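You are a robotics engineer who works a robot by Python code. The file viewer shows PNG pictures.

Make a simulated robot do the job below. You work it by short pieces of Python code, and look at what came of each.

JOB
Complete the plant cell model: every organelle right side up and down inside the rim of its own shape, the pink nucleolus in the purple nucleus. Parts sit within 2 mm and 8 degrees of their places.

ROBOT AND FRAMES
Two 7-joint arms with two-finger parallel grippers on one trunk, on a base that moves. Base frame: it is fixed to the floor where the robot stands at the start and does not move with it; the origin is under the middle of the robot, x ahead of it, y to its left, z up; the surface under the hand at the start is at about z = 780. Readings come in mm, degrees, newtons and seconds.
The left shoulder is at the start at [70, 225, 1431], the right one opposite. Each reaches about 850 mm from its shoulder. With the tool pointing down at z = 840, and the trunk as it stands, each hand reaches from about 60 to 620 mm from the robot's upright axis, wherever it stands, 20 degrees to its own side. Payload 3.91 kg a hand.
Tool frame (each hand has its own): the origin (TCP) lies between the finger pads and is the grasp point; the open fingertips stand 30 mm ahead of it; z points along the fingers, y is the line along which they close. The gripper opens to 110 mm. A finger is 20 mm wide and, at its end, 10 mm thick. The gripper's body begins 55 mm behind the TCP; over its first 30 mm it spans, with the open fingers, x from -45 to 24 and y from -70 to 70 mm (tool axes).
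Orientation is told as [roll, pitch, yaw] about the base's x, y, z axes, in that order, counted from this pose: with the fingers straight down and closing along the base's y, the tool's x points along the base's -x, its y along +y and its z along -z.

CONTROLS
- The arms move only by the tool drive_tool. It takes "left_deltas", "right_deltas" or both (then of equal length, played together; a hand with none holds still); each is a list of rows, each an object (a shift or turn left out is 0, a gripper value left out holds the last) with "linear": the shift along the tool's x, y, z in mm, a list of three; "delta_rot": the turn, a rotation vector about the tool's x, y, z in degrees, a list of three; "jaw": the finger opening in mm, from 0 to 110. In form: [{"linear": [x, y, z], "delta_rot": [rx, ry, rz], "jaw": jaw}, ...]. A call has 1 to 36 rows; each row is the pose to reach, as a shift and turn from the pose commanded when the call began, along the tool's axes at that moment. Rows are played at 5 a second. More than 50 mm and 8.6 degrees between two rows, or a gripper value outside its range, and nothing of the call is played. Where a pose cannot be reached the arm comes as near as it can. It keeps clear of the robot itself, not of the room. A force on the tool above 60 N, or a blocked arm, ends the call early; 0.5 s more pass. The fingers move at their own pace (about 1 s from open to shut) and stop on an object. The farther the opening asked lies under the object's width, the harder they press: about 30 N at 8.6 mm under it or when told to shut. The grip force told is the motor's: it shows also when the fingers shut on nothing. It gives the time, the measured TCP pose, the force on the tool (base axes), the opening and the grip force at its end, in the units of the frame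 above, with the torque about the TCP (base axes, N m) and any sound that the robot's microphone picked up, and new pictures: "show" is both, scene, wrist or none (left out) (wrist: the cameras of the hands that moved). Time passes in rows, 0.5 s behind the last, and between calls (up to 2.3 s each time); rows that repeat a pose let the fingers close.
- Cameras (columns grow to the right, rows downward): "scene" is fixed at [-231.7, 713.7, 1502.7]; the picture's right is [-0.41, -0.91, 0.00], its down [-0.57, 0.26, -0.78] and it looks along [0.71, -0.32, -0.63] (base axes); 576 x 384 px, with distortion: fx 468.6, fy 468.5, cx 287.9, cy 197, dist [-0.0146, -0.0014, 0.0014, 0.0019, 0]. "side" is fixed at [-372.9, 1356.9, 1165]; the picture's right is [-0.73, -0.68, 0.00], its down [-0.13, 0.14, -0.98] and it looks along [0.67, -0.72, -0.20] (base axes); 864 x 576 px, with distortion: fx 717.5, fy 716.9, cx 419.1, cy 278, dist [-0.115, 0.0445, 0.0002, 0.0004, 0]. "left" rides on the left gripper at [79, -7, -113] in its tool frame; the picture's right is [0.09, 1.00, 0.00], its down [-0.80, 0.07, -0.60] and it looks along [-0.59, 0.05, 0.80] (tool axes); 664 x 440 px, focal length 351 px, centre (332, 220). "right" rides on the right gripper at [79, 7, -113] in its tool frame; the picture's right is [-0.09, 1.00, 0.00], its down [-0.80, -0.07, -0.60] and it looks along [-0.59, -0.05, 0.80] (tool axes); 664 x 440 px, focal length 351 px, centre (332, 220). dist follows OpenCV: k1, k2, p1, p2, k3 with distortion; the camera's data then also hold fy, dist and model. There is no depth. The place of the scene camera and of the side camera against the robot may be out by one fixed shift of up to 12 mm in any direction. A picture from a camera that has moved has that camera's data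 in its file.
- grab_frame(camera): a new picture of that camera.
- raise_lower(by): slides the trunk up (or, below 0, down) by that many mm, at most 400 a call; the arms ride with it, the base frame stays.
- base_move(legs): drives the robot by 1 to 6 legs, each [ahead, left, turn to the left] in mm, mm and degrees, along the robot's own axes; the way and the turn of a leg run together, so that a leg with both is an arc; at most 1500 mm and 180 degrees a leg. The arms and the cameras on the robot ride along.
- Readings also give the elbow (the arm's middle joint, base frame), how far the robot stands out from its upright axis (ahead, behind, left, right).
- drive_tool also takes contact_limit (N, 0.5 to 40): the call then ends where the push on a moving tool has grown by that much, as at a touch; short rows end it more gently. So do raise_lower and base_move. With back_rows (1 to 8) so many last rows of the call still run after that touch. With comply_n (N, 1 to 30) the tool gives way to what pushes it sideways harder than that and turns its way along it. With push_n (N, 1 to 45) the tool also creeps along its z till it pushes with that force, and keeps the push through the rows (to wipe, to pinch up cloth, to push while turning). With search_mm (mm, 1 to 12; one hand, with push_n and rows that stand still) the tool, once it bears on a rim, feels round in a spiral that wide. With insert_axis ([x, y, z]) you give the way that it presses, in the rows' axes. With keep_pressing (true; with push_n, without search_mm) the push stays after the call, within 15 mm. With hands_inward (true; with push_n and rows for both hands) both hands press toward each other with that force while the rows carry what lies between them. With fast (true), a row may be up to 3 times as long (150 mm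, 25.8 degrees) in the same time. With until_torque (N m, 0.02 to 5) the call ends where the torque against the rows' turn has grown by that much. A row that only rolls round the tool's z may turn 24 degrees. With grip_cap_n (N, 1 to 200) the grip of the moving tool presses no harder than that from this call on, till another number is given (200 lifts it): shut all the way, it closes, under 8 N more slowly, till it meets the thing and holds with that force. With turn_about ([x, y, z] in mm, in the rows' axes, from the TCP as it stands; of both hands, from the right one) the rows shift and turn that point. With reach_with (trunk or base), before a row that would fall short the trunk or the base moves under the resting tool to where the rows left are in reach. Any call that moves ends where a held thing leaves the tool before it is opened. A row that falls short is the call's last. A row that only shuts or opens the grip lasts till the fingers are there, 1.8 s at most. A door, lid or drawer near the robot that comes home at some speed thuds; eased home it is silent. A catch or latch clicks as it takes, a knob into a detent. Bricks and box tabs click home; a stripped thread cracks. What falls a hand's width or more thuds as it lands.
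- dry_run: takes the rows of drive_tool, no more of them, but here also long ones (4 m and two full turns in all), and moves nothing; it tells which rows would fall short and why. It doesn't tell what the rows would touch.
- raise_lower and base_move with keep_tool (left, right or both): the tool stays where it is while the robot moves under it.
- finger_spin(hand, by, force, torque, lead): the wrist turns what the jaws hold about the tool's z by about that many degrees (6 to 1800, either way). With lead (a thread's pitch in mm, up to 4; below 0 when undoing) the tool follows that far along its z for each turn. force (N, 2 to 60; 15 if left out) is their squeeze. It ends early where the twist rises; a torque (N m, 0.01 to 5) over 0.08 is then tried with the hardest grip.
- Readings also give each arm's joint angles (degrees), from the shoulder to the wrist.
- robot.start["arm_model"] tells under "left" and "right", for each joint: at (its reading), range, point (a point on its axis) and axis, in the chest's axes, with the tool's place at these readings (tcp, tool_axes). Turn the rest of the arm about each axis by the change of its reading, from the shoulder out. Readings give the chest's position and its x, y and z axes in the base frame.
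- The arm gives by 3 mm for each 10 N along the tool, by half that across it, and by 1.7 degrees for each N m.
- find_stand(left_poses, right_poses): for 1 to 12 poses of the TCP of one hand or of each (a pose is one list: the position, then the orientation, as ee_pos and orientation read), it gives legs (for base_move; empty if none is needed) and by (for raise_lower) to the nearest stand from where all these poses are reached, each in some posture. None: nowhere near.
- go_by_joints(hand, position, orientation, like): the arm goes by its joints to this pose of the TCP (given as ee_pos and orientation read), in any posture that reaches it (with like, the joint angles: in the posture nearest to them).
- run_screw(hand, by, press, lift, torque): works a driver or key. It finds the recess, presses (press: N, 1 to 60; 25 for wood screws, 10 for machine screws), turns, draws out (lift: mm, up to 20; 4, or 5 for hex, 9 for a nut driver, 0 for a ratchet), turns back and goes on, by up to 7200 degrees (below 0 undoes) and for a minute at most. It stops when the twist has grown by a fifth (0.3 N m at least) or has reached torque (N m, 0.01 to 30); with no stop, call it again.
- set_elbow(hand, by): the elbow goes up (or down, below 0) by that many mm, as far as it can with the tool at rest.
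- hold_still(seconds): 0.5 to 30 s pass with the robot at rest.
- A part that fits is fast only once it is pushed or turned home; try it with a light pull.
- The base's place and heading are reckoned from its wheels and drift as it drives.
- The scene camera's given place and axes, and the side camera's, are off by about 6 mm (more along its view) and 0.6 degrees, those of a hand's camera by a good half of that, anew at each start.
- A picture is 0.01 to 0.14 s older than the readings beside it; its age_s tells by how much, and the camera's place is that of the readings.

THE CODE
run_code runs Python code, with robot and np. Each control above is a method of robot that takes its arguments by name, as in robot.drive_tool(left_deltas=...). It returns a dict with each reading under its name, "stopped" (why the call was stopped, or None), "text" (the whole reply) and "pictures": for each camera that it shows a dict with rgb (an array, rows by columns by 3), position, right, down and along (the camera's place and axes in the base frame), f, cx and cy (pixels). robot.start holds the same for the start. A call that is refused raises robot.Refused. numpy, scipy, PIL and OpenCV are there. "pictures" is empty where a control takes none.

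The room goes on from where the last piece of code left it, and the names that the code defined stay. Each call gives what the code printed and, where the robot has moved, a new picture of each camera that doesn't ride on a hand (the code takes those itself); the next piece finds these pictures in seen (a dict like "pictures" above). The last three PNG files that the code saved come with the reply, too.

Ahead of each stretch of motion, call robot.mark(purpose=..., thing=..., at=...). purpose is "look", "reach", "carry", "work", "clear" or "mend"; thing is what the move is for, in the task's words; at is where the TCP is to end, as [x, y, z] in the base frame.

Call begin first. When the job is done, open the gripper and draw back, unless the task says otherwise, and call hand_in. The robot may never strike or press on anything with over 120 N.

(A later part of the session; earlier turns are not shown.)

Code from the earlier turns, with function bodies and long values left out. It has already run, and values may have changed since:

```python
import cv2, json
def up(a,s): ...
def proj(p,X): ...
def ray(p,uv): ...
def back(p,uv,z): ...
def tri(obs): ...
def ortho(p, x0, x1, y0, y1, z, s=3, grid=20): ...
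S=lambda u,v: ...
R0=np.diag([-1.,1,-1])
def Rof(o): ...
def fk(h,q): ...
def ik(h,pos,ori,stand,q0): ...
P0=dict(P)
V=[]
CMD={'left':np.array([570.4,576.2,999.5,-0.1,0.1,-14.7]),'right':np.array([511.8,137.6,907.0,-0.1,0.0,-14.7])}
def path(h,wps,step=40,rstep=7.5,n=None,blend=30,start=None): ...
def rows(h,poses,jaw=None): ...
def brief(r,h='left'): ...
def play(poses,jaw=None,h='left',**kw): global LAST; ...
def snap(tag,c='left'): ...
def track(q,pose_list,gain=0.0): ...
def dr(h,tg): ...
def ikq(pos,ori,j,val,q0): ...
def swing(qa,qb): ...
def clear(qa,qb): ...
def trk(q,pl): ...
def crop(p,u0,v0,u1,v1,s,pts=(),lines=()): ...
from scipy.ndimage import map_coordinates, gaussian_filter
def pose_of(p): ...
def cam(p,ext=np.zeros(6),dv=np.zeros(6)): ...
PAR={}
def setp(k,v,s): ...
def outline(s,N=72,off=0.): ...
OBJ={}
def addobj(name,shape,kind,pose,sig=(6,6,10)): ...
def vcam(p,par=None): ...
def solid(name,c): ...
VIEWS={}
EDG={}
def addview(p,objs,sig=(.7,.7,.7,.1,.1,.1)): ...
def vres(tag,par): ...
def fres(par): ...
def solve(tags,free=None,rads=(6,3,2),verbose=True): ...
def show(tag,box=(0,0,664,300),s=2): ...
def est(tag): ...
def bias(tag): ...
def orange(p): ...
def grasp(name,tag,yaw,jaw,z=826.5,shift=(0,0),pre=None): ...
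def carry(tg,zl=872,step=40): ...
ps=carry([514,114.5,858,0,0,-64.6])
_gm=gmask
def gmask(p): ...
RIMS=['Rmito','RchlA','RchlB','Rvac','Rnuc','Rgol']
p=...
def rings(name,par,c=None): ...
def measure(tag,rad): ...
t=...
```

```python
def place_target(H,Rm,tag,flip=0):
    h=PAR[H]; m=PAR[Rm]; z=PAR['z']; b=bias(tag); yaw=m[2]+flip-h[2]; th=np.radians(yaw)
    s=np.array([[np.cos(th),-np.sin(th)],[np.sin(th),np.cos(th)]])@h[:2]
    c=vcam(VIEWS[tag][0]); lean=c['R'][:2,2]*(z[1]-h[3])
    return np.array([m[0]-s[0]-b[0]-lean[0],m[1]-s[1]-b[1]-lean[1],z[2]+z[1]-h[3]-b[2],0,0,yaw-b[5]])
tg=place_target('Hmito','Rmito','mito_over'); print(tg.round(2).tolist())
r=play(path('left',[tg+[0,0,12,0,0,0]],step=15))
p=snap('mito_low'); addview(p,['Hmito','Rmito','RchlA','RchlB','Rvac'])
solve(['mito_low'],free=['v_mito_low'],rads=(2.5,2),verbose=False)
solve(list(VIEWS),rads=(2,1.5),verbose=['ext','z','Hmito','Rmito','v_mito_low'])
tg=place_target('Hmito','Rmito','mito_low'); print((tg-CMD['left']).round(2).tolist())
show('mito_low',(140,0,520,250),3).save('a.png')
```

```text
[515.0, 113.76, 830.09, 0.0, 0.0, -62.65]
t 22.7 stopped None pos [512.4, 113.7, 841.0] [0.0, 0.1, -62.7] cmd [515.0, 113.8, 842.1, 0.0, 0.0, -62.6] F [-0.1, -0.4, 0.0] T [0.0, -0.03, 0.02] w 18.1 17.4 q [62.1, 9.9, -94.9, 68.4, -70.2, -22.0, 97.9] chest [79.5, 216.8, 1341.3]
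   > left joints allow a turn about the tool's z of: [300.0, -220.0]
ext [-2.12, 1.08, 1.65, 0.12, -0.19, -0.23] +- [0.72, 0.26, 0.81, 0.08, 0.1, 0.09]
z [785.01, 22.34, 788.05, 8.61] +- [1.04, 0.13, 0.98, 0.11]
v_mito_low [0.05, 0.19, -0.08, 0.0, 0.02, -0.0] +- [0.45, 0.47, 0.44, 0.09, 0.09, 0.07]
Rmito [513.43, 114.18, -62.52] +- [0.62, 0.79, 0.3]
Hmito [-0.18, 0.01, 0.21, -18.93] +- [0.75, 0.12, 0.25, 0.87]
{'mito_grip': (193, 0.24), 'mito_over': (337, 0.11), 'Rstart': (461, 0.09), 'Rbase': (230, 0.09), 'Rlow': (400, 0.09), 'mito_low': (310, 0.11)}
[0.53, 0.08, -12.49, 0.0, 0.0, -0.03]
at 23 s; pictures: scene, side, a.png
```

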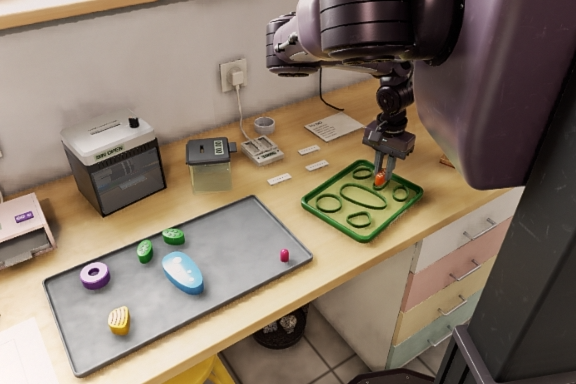

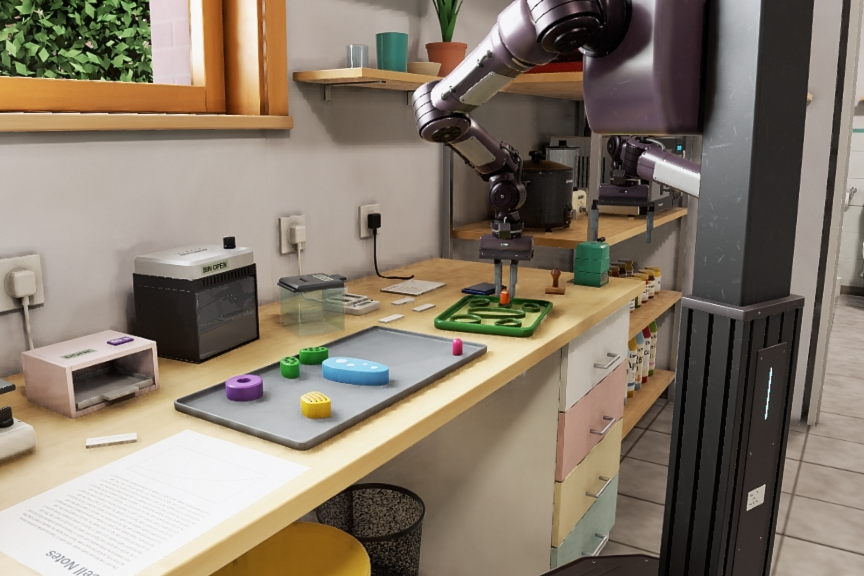

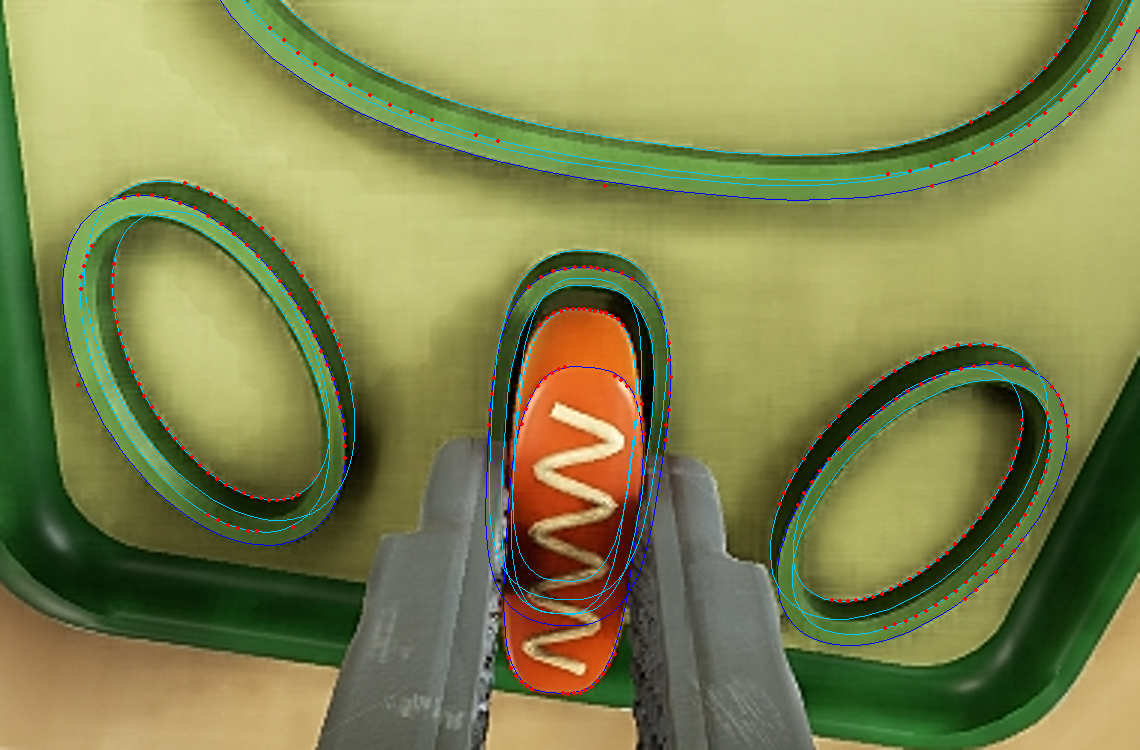

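```python
def seat(tg,over=3,lim=4):
    c=CMD['left']; zs=np.r_[np.linspace(c[2],tg[2]+2,4)[1:],np.arange(tg[2]+.75,tg[2]-over-.01,-1.25)]
    ps=np.array([[tg[0],tg[1],z,tg[3],tg[4],tg[5]] for z in zs])
    r=play(ps,contact_limit=lim)
    if r['stopped'] is not None: CMD['left'][3:]=tg[3:]
    return r
r=seat(tg)
p=snap('mito_in'); addview(p,['Hmito','Rmito','RchlA','RchlB','Rvac'])
VIEWS['mito_in'][1].remove('Hmito'); addobj('Smito','mito','set',PAR['Rmito']); VIEWS['mito_in'][1].append('Smito')
solve(['mito_in'],free=['v_mito_in','Smito'],rads=(2.5,2)); print(est('mito_in').round(2).tolist())
show('mito_in',(140,0,520,250),3).save('a.png')
```

```text
t 24.6 stopped stopped in row 7 (left hand): the force on the tool changed by as much as was asked; the commanded pose now lies on the row's line, as far along as the tool got pos [513.2, 113.8, 829.7] [0.0, 0.1, -62.7] cmd [513.2, 113.8, 829.7, 0.0, 0.1, -62.7] F [-0.2, 0.5, -0.3] T [0.02, 0.01, 0.01] w 18.1 18.2 q [61.1, 9.1, -95.5, 66.2, -68.5, -22.0, 96.2] chest [79.6, 216.8, 1341.2]
   > left joints allow a turn about the tool's z of: [300.0, -210.0]
   > stopped in row 7 (left hand): the force on the tool changed by as much as was asked; the commanded pose now lies on the row's line, as far along as the tool got
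v_mito_in [-0.14, 0.48, -0.34, 0.01, 0.06, -0.01] +- [0.09, 0.08, 0.1, 0.08, 0.07, 0.04]
Smito [513.23, 113.87, -62.75] +- [0.13, 0.14, 0.39]
{'mito_in': (333, 0.11)}
[513.28, 113.77, 829.38, -0.03, 0.1, -62.74]
at 25 s; pictures: scene, side, a.png
```

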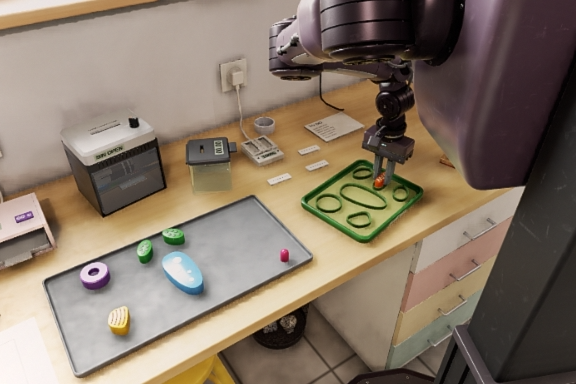

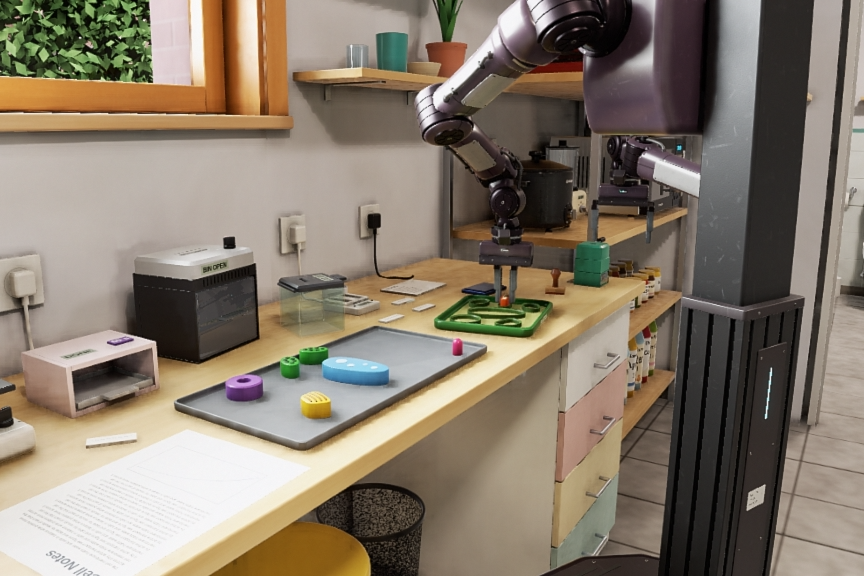

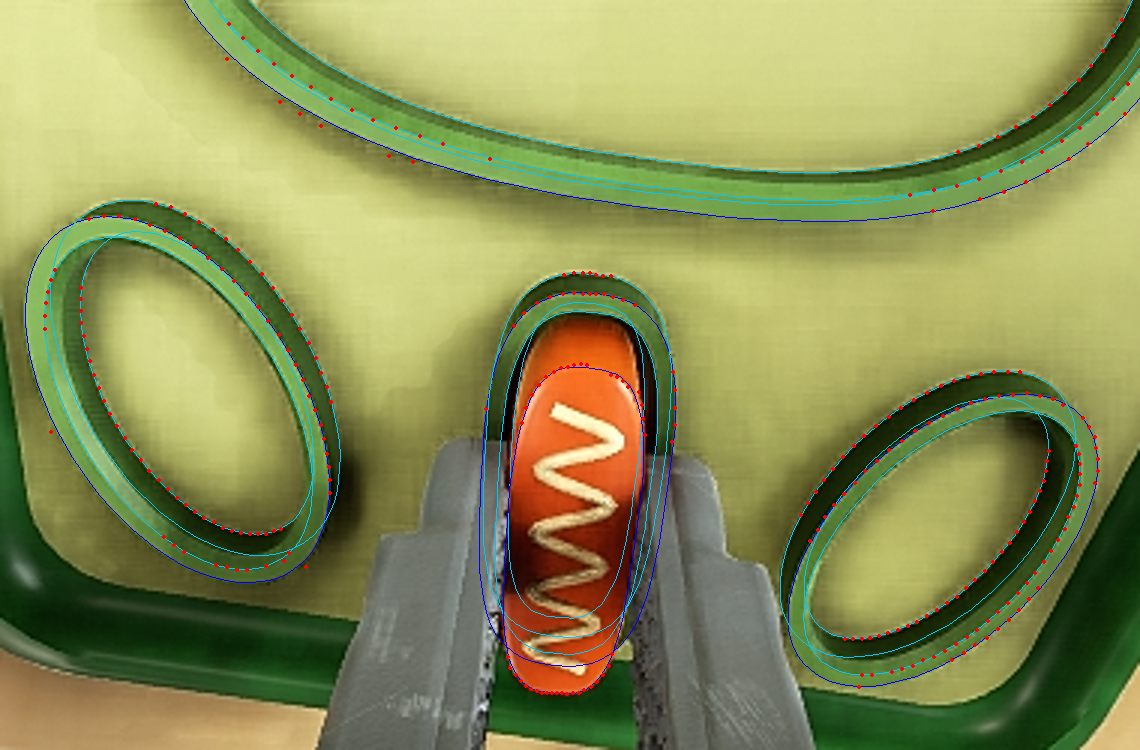

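```python
CMD['left']=np.array([tg[0],tg[1],829.8,0,0,tg[5]])
def seat(tg,over=3,lim=4):
    c=CMD['left']; zs=np.r_[np.linspace(c[2],tg[2]+2,4)[1:],np.arange(tg[2]+.75,tg[2]-over-.01,-1.25)]
    ps=np.array([[tg[0],tg[1],z,tg[3],tg[4],tg[5]] for z in zs])
    r=play(ps,contact_limit=lim)
    if r['stopped'] is not None: z=CMD['left'][2]; CMD['left']=np.array(tg,float); CMD['left'][2]=z
    return r
def release(w,thing):
    c=CMD['left']; robot.mark(purpose="clear",thing=thing,at=c[:3].round(1).tolist()); return play([c.copy()],jaw=w)
def jaws(ps,w):
    return [w if (i>0 and ps[:i,2].max()>855) else None for i in range(len(ps))]
print(dr('left',[[515,114,872,0,0,-62],[507,699,872,0,0,-22],[507,699,826,0,0,-22],[507,699,872,0,0,-22],[461,95,872,0,0,-42],[461,95,829,0,0,-42],[461,95,872,0,0,-42],[527,634,872,0,0,-127],[527,634,826,0,0,-127],[527,634,872,0,0,-127],[569,137,872,0,0,-87],[569,137,829,0,0,-87],[569,137,872,0,0,-87],[417,640,872,0,0,-162],[417,640,826,0,0,-162],[417,640,872,0,0,-162],[487,184,872,0,0,-150],[487,184,829,0,0,-150]]))
m=PAR['chl2']; ps=carry([m[0]+2.5,m[1]-.5,848,0,0,m[2]]); t=dr('left',ps); print(len(ps),t); assert t.startswith('every')
release(27,"orange mitochondrion")
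robot.mark(purpose="reach",thing="green chloroplast",at=[m[0],m[1],827])
r=play(ps,jaw=jaws(ps,44))
p=snap('chl2_pre'); addview(p,['chl2','chl1','vac','nuc'])
solve(['chl2_pre'],free=['v_chl2_pre'],rads=(3,2)); show('chl2_pre').save('a.png')
```

```text
every row is in reach
18 every row is in reach
t 25.4 stopped None pos [513.5, 114.2, 830.1] [0.0, 0.2, -62.7] cmd [515.5, 113.8, 829.8, 0.0, 0.0, -62.7] F [0.1, 0.5, -0.5] T [0.02, 0.01, 0.0] w 26.9 0.2 q [61.1, 9.1, -95.5, 66.2, -68.6, -21.9, 96.2] chest [79.5, 216.9, 1341.3]
   > left_mean force: [-0.09, 0.4, 0.0]
   > right_mean force: [0.33, -0.06, -0.09]
   > left joints allow a turn about the tool's z of: [300.0, -210.0]
t 30.0 stopped None pos [506.0, 700.1, 848.2] [-0.1, 0.3, -22.7] cmd [507.9, 699.2, 848.0, 0.0, 0.0, -22.4] F [0.5, 0.1, -0.5] T [-0.02, 0.01, 0.0] w 44.1 0.1 q [46.5, 86.9, -92.0, 82.1, -44.7, 3.5, 78.6] chest [78.5, 220.9, 1341.2]
   > left joints allow a turn about the tool's z of: [250.0, -90.0]
v_chl2_pre [0.32, 0.37, -0.25, -0.08, 0.02, 0.01] +- [0.1, 0.09, 0.13, 0.07, 0.09, 0.05]
{'chl2_pre': (233, 0.3)}
at 30 s; pictures: scene, side, a.png
```

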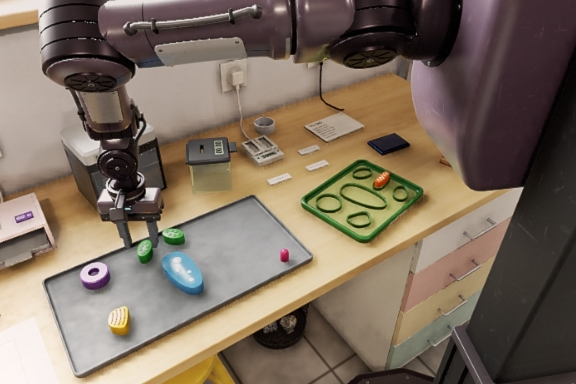

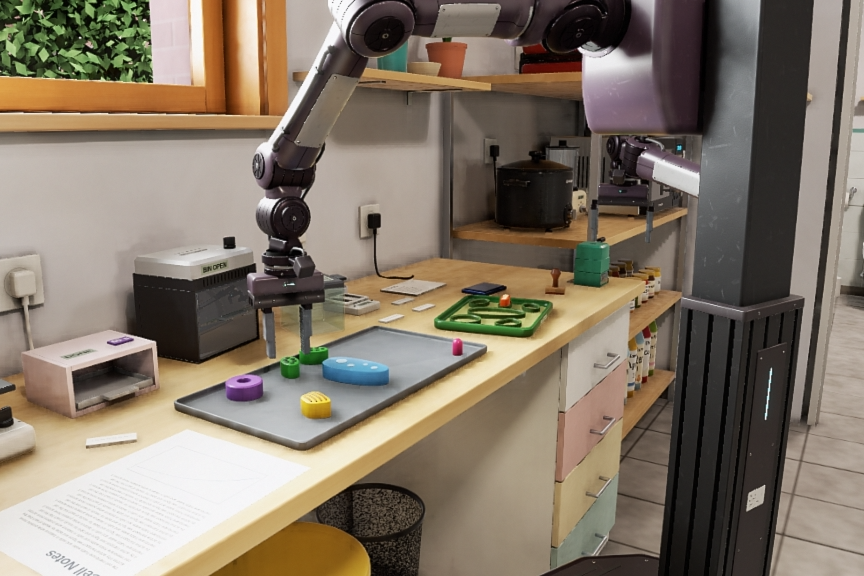

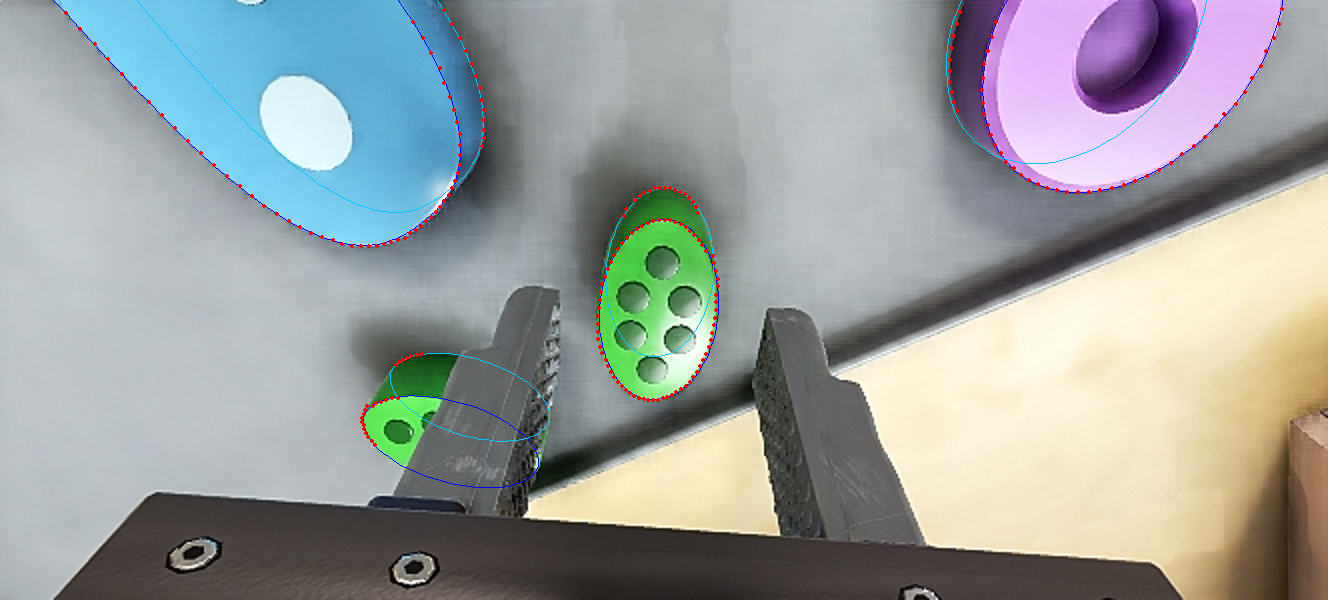

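```python
solve(list(VIEWS),rads=(2,),verbose=['ext','z','chl2'])
r=grasp('chl2','chl2_pre',PAR['chl2'][2],22,z=827.2)
p=snap('chl2_grip'); addobj('Hchl2','chl','held',[0,0,0,-19.8],(2,2,3,1.)); addview(p,['Hchl2','vac','nuc'])
solve(['chl2_grip'],free=['Hchl2','v_chl2_grip'],rads=(3,2,2)); show('chl2_grip').save('b.png')
assert 26<r['left_width']<30 and r['left_gripper_force']>8
tg=place_target('Hchl2','RchlA','mito_low')
ps=carry(tg+[0,0,14,0,0,0]); t=dr('left',ps); print(len(ps),t); assert t.startswith('every')
robot.mark(purpose="carry",thing="green chloroplast",at=tg[:3].round(1).tolist())
r=play(ps)
p=snap('chl2_low'); addview(p,['Hchl2','Rmito','RchlA','RchlB','Rvac','Smito'])
solve(['chl2_low'],free=['v_chl2_low'],rads=(4,2.5,2),verbose=False)
solve(list(VIEWS),rads=(2,1.5),verbose=['ext','z','Hchl2','RchlA','v_chl2_low','Smito'])
tg=place_target('Hchl2','RchlA','chl2_low'); print((tg-CMD['left']).round(2).tolist())
show('chl2_low').save('a.png')
```

```text
ext [-2.23, 1.27, 1.63, 0.19, -0.14, -0.23] +- [0.68, 0.22, 0.8, 0.06, 0.08, 0.08]
z [785.07, 22.36, 788.21, 8.62] +- [0.93, 0.1, 0.92, 0.1]
chl2 [505.18, 699.29, -22.73] +- [0.82, 0.49, 0.37]
{'Rstart': (457, 0.09), 'Rbase': (238, 0.1), 'Rlow': (385, 0.09), 'mito_low': (314, 0.11), 'mito_in': (334, 0.1), 'chl2_pre': (233, 0.21)}
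t 32.1 stopped None pos [505.3, 698.3, 827.3] [0.2, -0.1, -22.7] cmd [507.1, 698.6, 827.0, 0.0, 0.0, -22.5] F [0.9, 0.0, 0.1] T [0.0, -0.01, -0.01] w 27.8 17.7 q [44.4, 84.4, -92.9, 79.8, -41.3, 3.4, 79.1] chest [78.4, 220.8, 1341.2]
   > left joints allow a turn about the tool's z of: [250.0, -90.0]
Hchl2 [-0.37, -0.02, -0.2, -20.15] +- [0.21, 0.1, 0.5, 0.39]
v_chl2_grip [-0.65, -0.04, 0.82, -0.04, 0.02, -0.01] +- [0.09, 0.08, 0.14, 0.08, 0.1, 0.05]
{'chl2_grip': (171, 0.18)}
19 every row is in reach
t 37.0 stopped None pos [458.2, 92.7, 845.0] [0.1, -0.1, -42.3] cmd [460.9, 94.5, 844.9, 0.0, 0.0, -42.4] F [0.3, -0.5, -0.2] T [-0.02, 0.0, 0.01] w 27.8 18.1 q [63.0, 7.0, -99.7, 75.6, -70.1, -22.9, 129.0] chest [81.0, 217.3, 1341.5]
   > left joints allow a turn about the tool's z of: [330.0, -60.0]
ext [-2.25, 1.39, 1.46, 0.23, -0.15, -0.21] +- [0.63, 0.2, 0.65, 0.05, 0.07, 0.07]
z [784.9, 22.43, 788.3, 8.6] +- [0.74, 0.1, 0.76, 0.08]
v_chl2_low [-0.03, 0.14, 0.16, -0.01, -0.0, -0.01] +- [0.38, 0.37, 0.39, 0.08, 0.08, 0.06]
RchlA [458.63, 94.61, -42.65] +- [0.48, 0.61, 0.27]
Smito [513.21, 113.77, -62.79] +- [0.52, 0.61, 0.39]
Hchl2 [-0.29, -0.03, -0.1, -20.0] +- [0.64, 0.12, 0.39, 0.66]
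{'Rlow': (397, 0.09), 'mito_low': (310, 0.1), 'mito_in': (328, 0.11), 'chl2_pre': (230, 0.19), 'chl2_grip': (166, 0.17), 'chl2_low': (399, 0.1)}
[-0.08, 1.03, -14.39, 0.0, 0.0, -0.18]
at 37 s; pictures: scene, side, b.png, a.png
```

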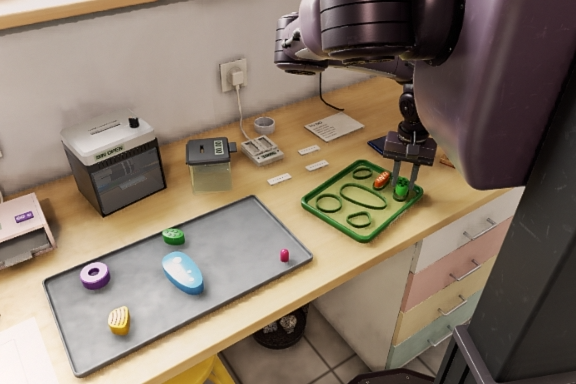

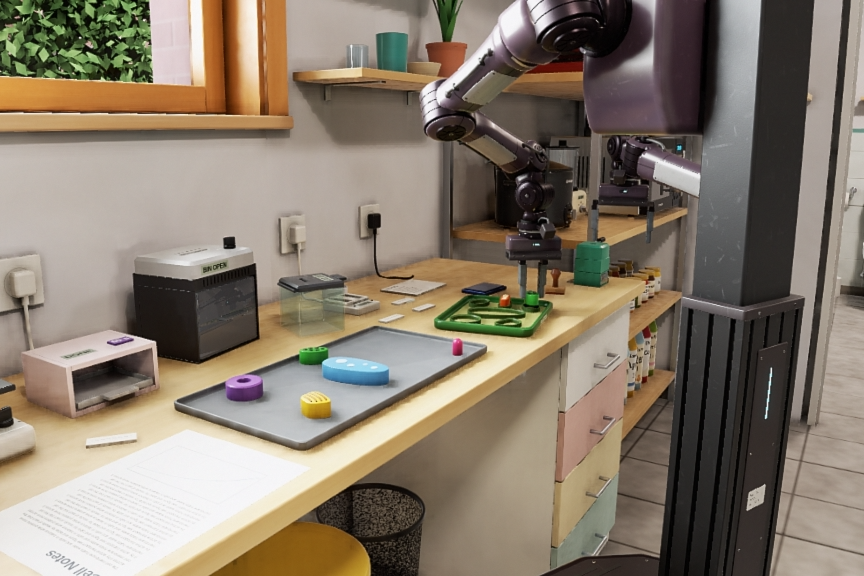

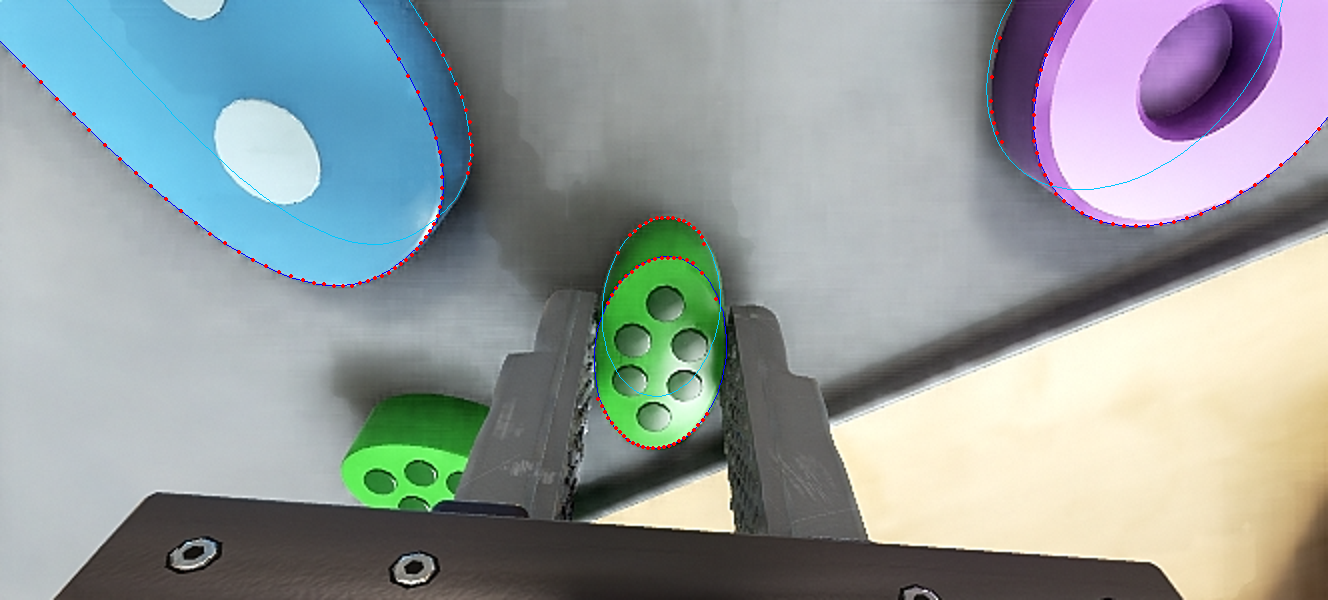

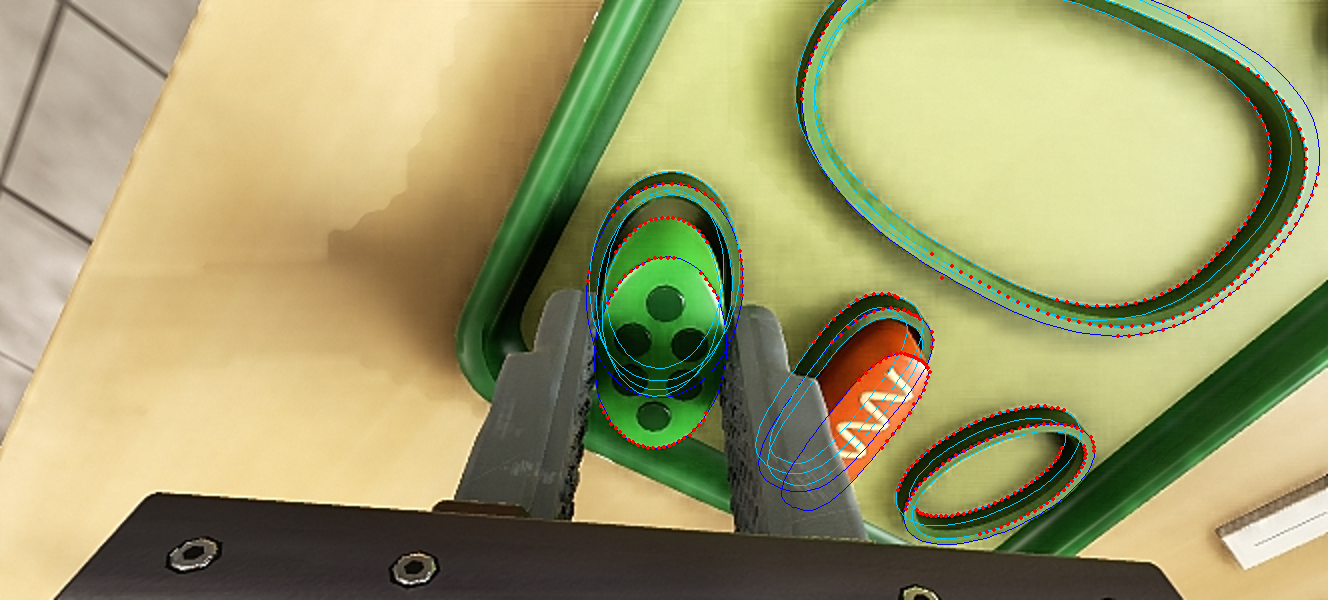

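```python
r=seat(tg)
def check_in(tag,S_,shape,Rm,others):
    p=snap(tag); addobj(S_,shape,'set',PAR[Rm].copy(),(6,6,.01 if shape=='nuc' else 10)); addview(p,others+[S_])
    solve([tag],free=['v_'+tag,S_],rads=(2.5,2)); print('tcp',est(tag).round(2).tolist(),'off',(PAR[S_]-PAR[Rm]).round(2)); show(tag).save('a.png')
check_in('chl2_in','SchlA','chl','RchlA',['Rmito','RchlA','RchlB','Rvac','Smito']); print(tg[2])
```

```text
t 38.8 stopped stopped in row 6 (left hand): the force on the tool changed by as much as was asked; the commanded pose now lies on the row's line, as far along as the tool got pos [457.8, 97.1, 830.6] [0.0, 0.0, -42.3] cmd [457.8, 97.1, 830.6, 0.0, 0.0, -42.3] F [-1.5, -0.6, -0.6] T [-0.04, 0.04, 0.02] w 27.8 17.8 q [61.8, 6.7, -100.5, 73.4, -68.1, -23.1, 127.1] chest [80.8, 217.1, 1341.4]
   > left joints allow a turn about the tool's z of: [330.0, -200.0]
   > stopped in row 6 (left hand): the force on the tool changed by as much as was asked; the commanded pose now lies on the row's line, as far along as the tool got
v_chl2_in [0.21, -1.17, 0.08, -0.04, -0.01, -0.01] +- [0.11, 0.09, 0.2, 0.07, 0.07, 0.05]
SchlA [458.96, 94.82, -42.85] +- [0.13, 0.15, 0.58]
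{'chl2_in': (332, 0.12)}
tcp [459.12, 94.92, 830.95, 0.02, -0.09, -42.41] off [ 0.33  0.21 -0.2 ]
830.5092005978304
at 39 s; pictures: scene, side, a.png
```

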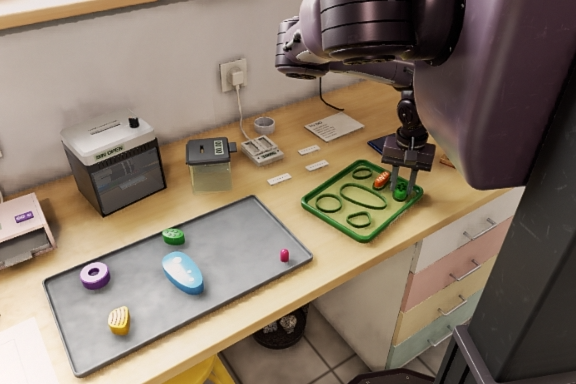

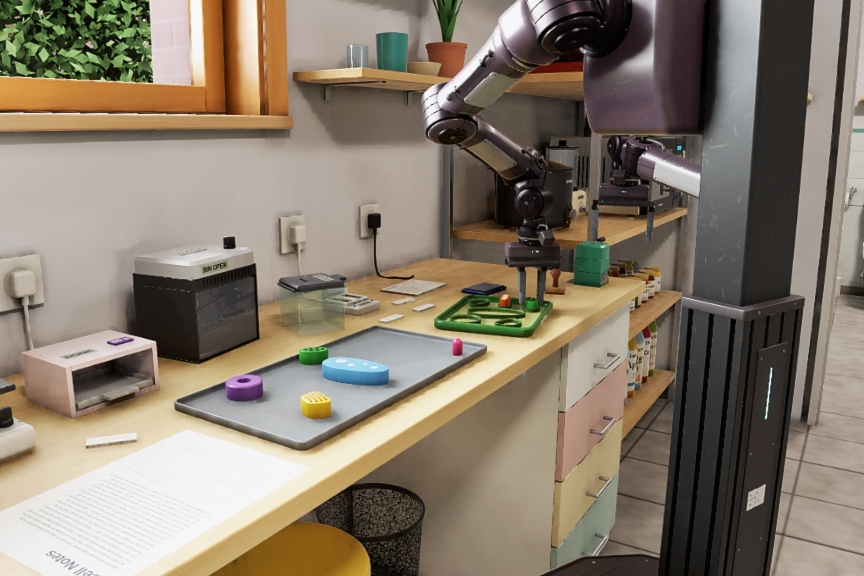

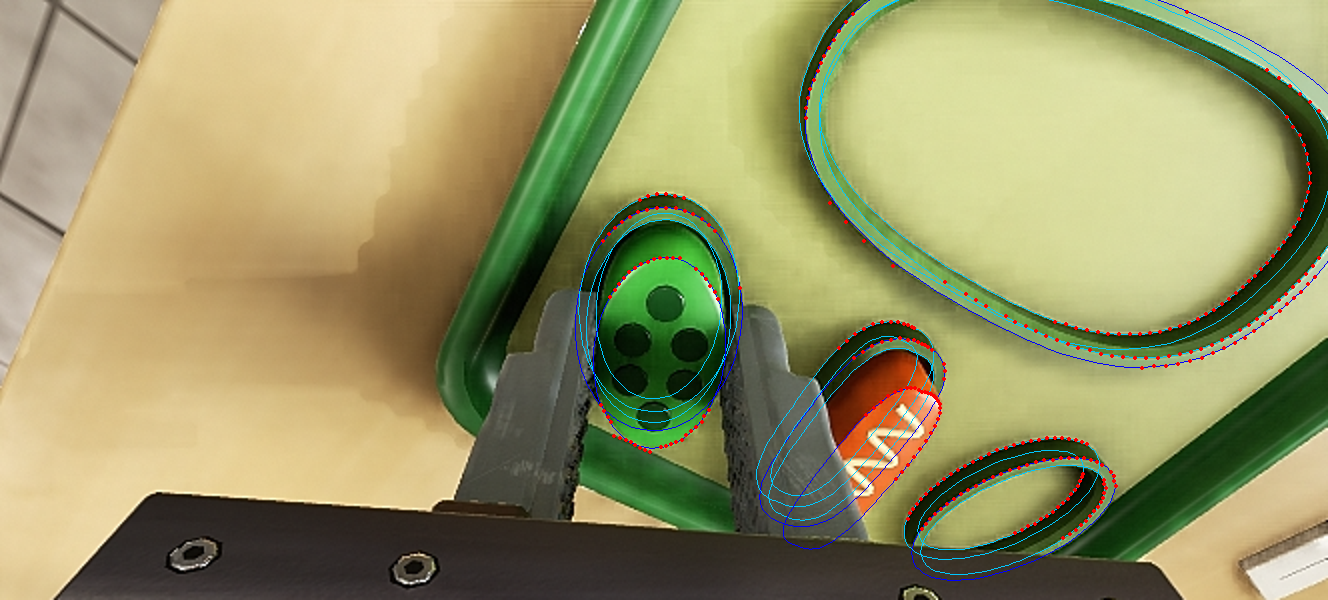

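```python
m=PAR['chl1']; ps=carry([m[0]+2.3,m[1]-.3,848,0,0,m[2]-180]); t=dr('left',ps); print(len(ps),t); assert t.startswith('every')
release(35,"green chloroplast")
robot.mark(purpose="reach",thing="second green chloroplast",at=[m[0],m[1],827])
r=play(ps,jaw=jaws(ps,44))
p=snap('chl1_pre'); addview(p,['chl1','vac'])
solve(['chl1_pre'],free=['v_chl1_pre'],rads=(5,3,2)); show('chl1_pre').save('a.png')
```

```text
17 every row is in reach
t 39.8 stopped None pos [458.2, 96.9, 830.3] [0.0, 0.0, -42.3] cmd [460.9, 95.5, 830.6, 0.0, 0.0, -42.5] F [0.1, 0.4, -1.0] T [0.0, 0.01, 0.0] w 34.7 0.0 q [61.7, 6.5, -100.5, 73.1, -68.1, -23.1, 127.0] chest [80.9, 217.4, 1341.5]
   > left_mean force: [0.08, -0.27, -0.38]
   > right_mean force: [-0.11, -0.09, 0.14]
   > left joints allow a turn about the tool's z of: [330.0, -200.0]
t 44.2 stopped None pos [525.9, 636.3, 848.0] [-0.1, -0.3, -127.1] cmd [527.4, 634.4, 848.0, 0.0, 0.0, -127.0] F [0.6, -0.1, -0.7] T [0.0, -0.02, -0.02] w 43.9 0.0 q [72.3, 82.1, -116.6, 87.7, -45.8, -0.7, -16.6] chest [78.4, 220.1, 1339.3]
   > left joints allow a turn about the tool's z of: [160.0, -190.0]
v_chl1_pre [-1.34, -1.23, -0.33, -0.04, -0.01, 0.03] +- [0.12, 0.14, 0.27, 0.1, 0.09, 0.06]
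{'chl1_pre': (141, 0.2)}
at 44 s; pictures: scene, side, a.png
```

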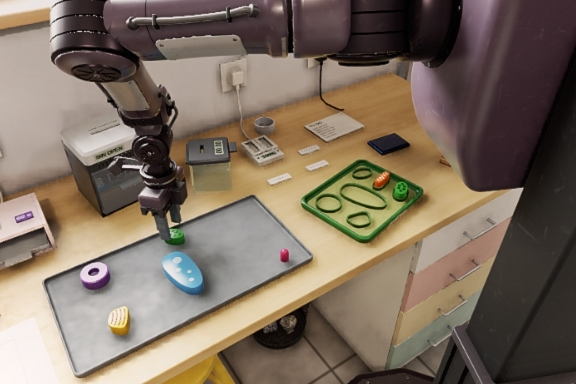

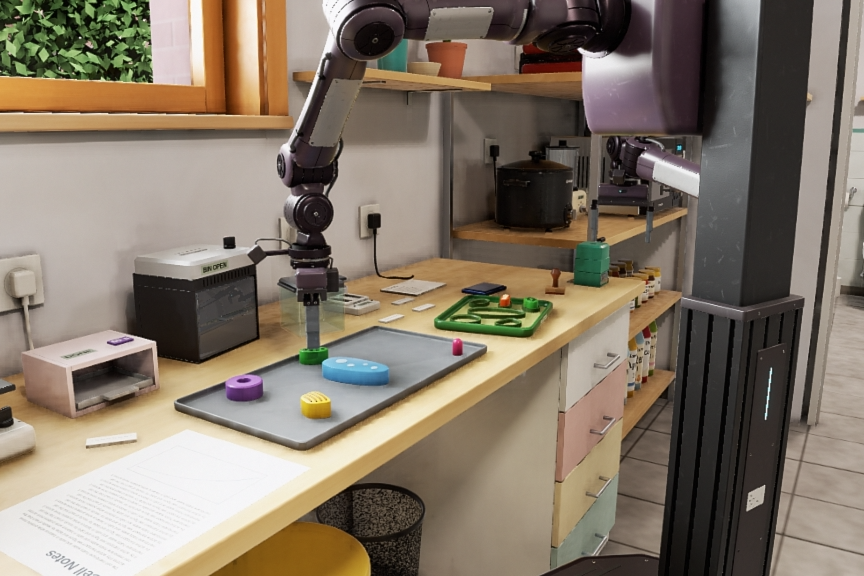

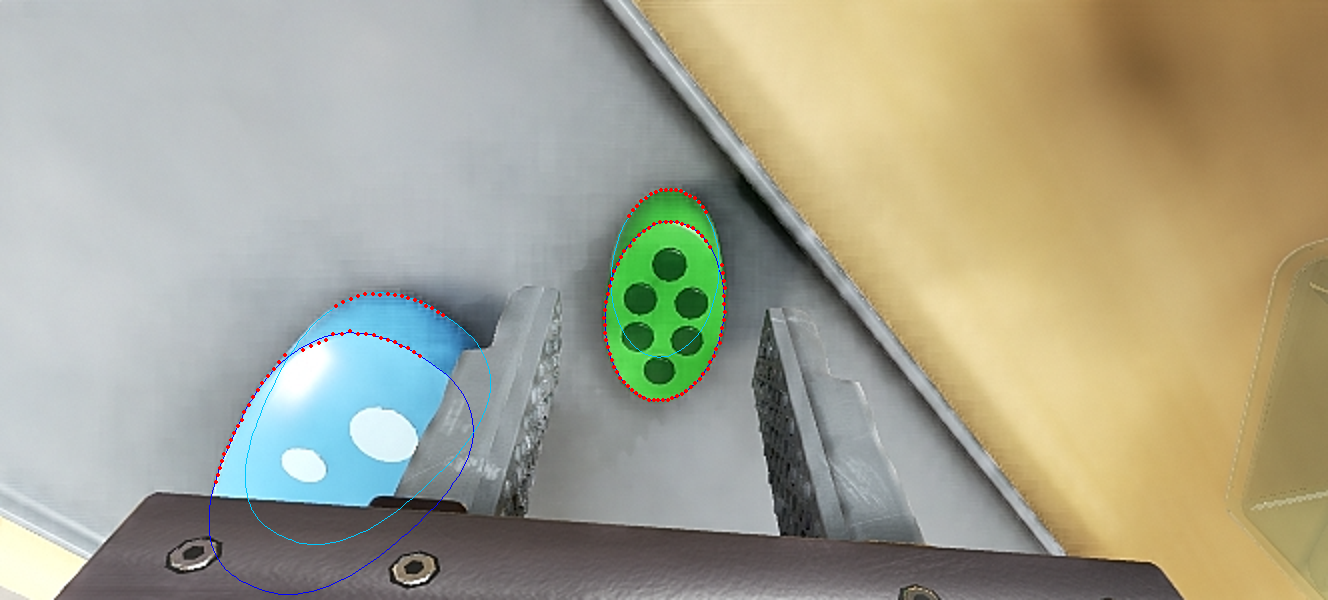

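```python
solve(list(VIEWS),rads=(2,),verbose=['ext','z','chl1'])
r=grasp('chl1','chl1_pre',PAR['chl1'][2]-180,22,z=827.2,pre=40)
p=snap('chl1_grip'); addobj('Hchl1','chl','held',[0,0,0,-19.9],(2,2,3,1.)); addview(p,['Hchl1','vac'])
solve(['chl1_grip'],free=['Hchl1','v_chl1_grip'],rads=(3,2,2))
assert 26<r['left_width']<30 and r['left_gripper_force']>8
tg=place_target('Hchl1','RchlB','mito_low')
ps=carry(tg+[0,0,14,0,0,0]); t=dr('left',ps); print(len(ps),t); assert t.startswith('every')
# clearance of the hand from the coin box on the way
G2=np.array([[x,y,z] for x in(-45,24) for y in(-70,70) for z in(-55,-85)]+[[105,y,z] for y in(-30,20) for z in(-90,-130)])
def boxclear(ps):
    pts=np.concatenate([G2@Rof(q[3:]).T+q[:3] for q in ps]); return np.linalg.norm(np.maximum(np.maximum(np.array([625,445,780])-pts,pts-np.array([780,560,895])),0),axis=1).min()
print('box',boxclear(ps))
if boxclear(ps)<40:
    c=CMD['left'].copy(); a=c.copy(); a[2]=872; b=tg.copy(); b[2]=872
    ps=path('left',[a,[520,400,872,0,0,-108],b,tg+[0,0,14,0,0,0]],blend=22); print(boxclear(ps),dr('left',ps))
robot.mark(purpose="carry",thing="second green chloroplast",at=tg[:3].round(1).tolist())
r=play(ps)
p=snap('chl1_low'); addview(p,['Hchl1','Rmito','RchlA','RchlB','Rvac','Smito','SchlA'])
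solve(['chl1_low'],free=['v_chl1_low'],rads=(4,2.5,2),verbose=False)
solve(list(VIEWS),rads=(2,1.5),verbose=['ext','z','Hchl1','RchlB','v_chl1_low','SchlA'])
tg=place_target('Hchl1','RchlB','chl1_low'); print((tg-CMD['left']).round(2).tolist())
show('chl1_low').save('a.png')
```

```text
ext [-2.8, 1.4, 1.52, 0.21, -0.16, -0.18] +- [0.43, 0.18, 0.65, 0.05, 0.07, 0.06]
z [784.83, 22.4, 788.25, 8.62] +- [0.71, 0.09, 0.72, 0.07]
chl1 [525.77, 634.62, 52.83] +- [0.39, 0.33, 0.24]
{'mito_in': (331, 0.11), 'chl2_pre': (232, 0.2), 'chl2_grip': (164, 0.18), 'chl2_low': (400, 0.1), 'chl2_in': (333, 0.1), 'chl1_pre': (141, 0.2)}
t 46.2 stopped None pos [524.8, 633.7, 827.8] [0.0, 0.1, -127.0] cmd [527.7, 633.5, 827.6, 0.0, 0.0, -127.1] F [-0.2, 0.4, 1.1] T [0.03, 0.0, 0.03] w 27.9 18.1 q [69.3, 79.3, -117.4, 85.1, -41.9, -0.4, -15.6] chest [78.2, 220.0, 1339.3]
   > left joints allow a turn about the tool's z of: [160.0, -190.0]
Hchl1 [-0.7, -0.06, 0.08, -20.01] +- [0.19, 0.1, 0.47, 0.39]
v_chl1_grip [0.72, 0.23, -0.65, -0.0, -0.03, -0.01] +- [0.4, 0.2, 0.51, 0.1, 0.1, 0.1]
{'chl1_grip': (124, 0.15)}
16 every row is in reach
box 33.564814692833686
42.194331038332294 every row is in reach
t 50.6 stopped None pos [567.3, 136.3, 846.5] [0.2, 0.1, -87.6] cmd [569.1, 135.8, 844.9, 0.0, 0.0, -87.6] F [-0.2, 0.5, -1.4] T [0.02, -0.01, 0.0] w 27.9 18.1 q [69.0, 10.2, -103.2, 62.7, -65.6, -11.2, 69.5] chest [80.7, 216.9, 1342.0]
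   > left joints allow a turn about the tool's z of: [270.0, -240.0]
ext [-2.69, 1.33, 1.6, 0.19, -0.18, -0.2] +- [0.38, 0.18, 0.56, 0.05, 0.06, 0.06]
z [785.02, 22.34, 788.14, 8.64] +- [0.62, 0.08, 0.63, 0.07]
v_chl1_low [-0.45, -0.02, -0.17, 0.01, -0.03, 0.01] +- [0.34, 0.31, 0.36, 0.09, 0.09, 0.06]
RchlB [567.22, 136.8, -87.52] +- [0.35, 0.38, 0.23]
SchlA [459.31, 94.83, -42.78] +- [0.35, 0.4, 0.46]
Hchl1 [-0.9, -0.06, 0.2, -19.81] +- [0.35, 0.12, 0.38, 0.59]
{'chl2_grip': (167, 0.18), 'chl2_low': (398, 0.1), 'chl2_in': (333, 0.11), 'chl1_pre': (141, 0.19), 'chl1_grip': (122, 0.15), 'chl1_low': (372, 0.14)}
[0.12, -0.16, -15.79, 0.0, 0.0, -0.11]
at 51 s; pictures: scene, side, a.png
```

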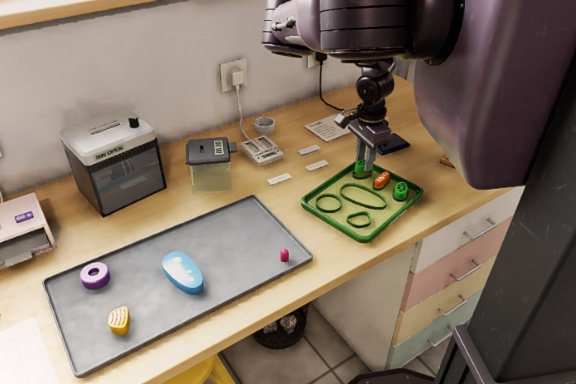

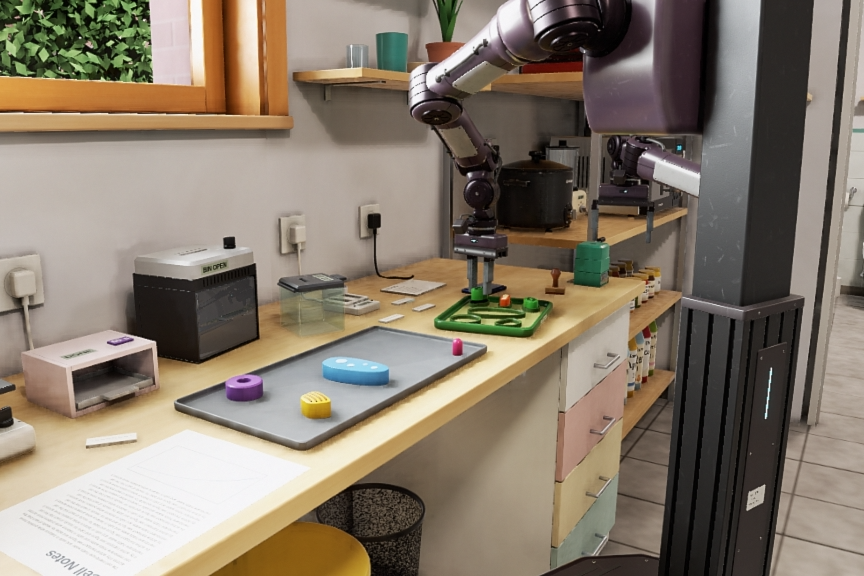

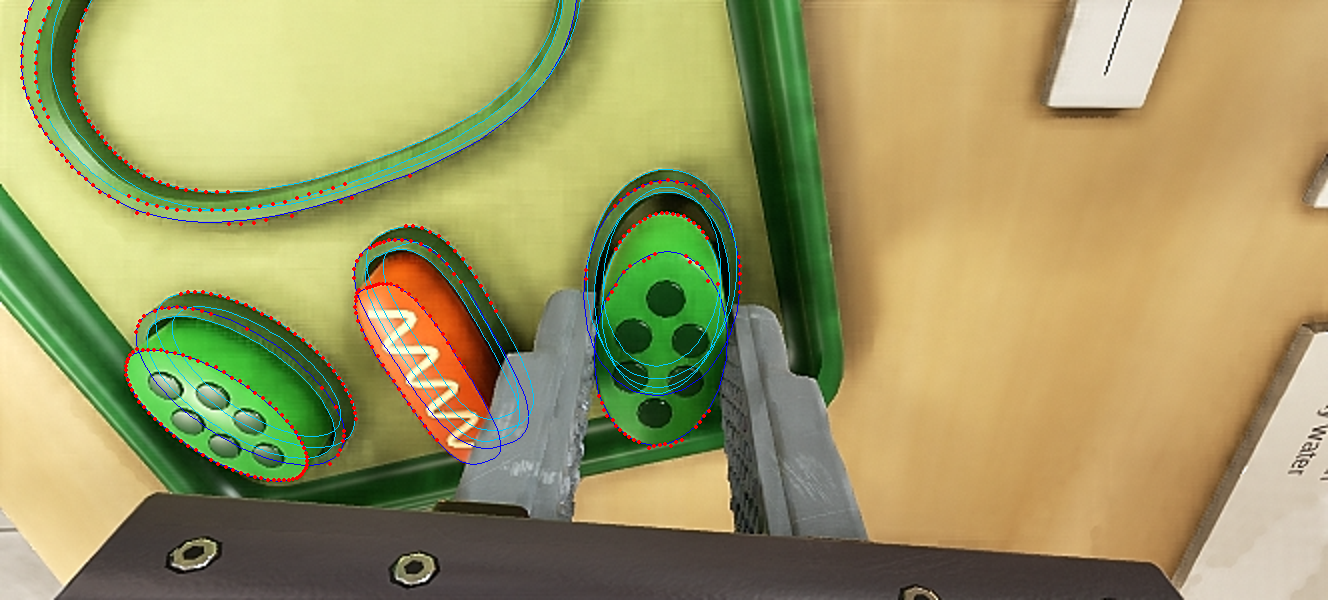

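```python
r=seat(tg); CMD['left'][2]-=bias('chl1_low')[2]
check_in('chl1_in','SchlB','chl','RchlB',['Rmito','RchlA','RchlB','Rvac','Smito','SchlA']); print(tg[2]+bias('chl1_low')[2])
```

```text
t 52.3 stopped stopped in row 6 (left hand): the force on the tool changed by as much as was asked; the commanded pose now lies on the row's line, as far along as the tool got pos [567.2, 135.3, 831.3] [0.1, 0.2, -87.6] cmd [567.2, 135.3, 831.3, 0.1, 0.2, -87.6] F [-0.6, 0.3, -0.3] T [0.05, 0.02, 0.02] w 27.9 18.0 q [67.5, 8.9, -103.9, 59.5, -64.0, -11.0, 67.9] chest [80.6, 216.9, 1341.9]
   > left joints allow a turn about the tool's z of: [270.0, -230.0]
   > stopped in row 6 (left hand): the force on the tool changed by as much as was asked; the commanded pose now lies on the row's line, as far along as the tool got
v_chl1_in [-0.27, -0.14, -0.39, 0.03, -0.05, 0.0] +- [0.11, 0.13, 0.22, 0.08, 0.07, 0.05]
SchlB [567.52, 136.3, -87.42] +- [0.16, 0.15, 0.6]
{'chl1_in': (299, 0.13)}
tcp [567.49, 135.67, 831.0, 0.22, 0.29, -87.6] off [ 0.3  -0.49  0.1 ]
830.2882559346147
at 52 s; pictures: scene, side, a.png
```

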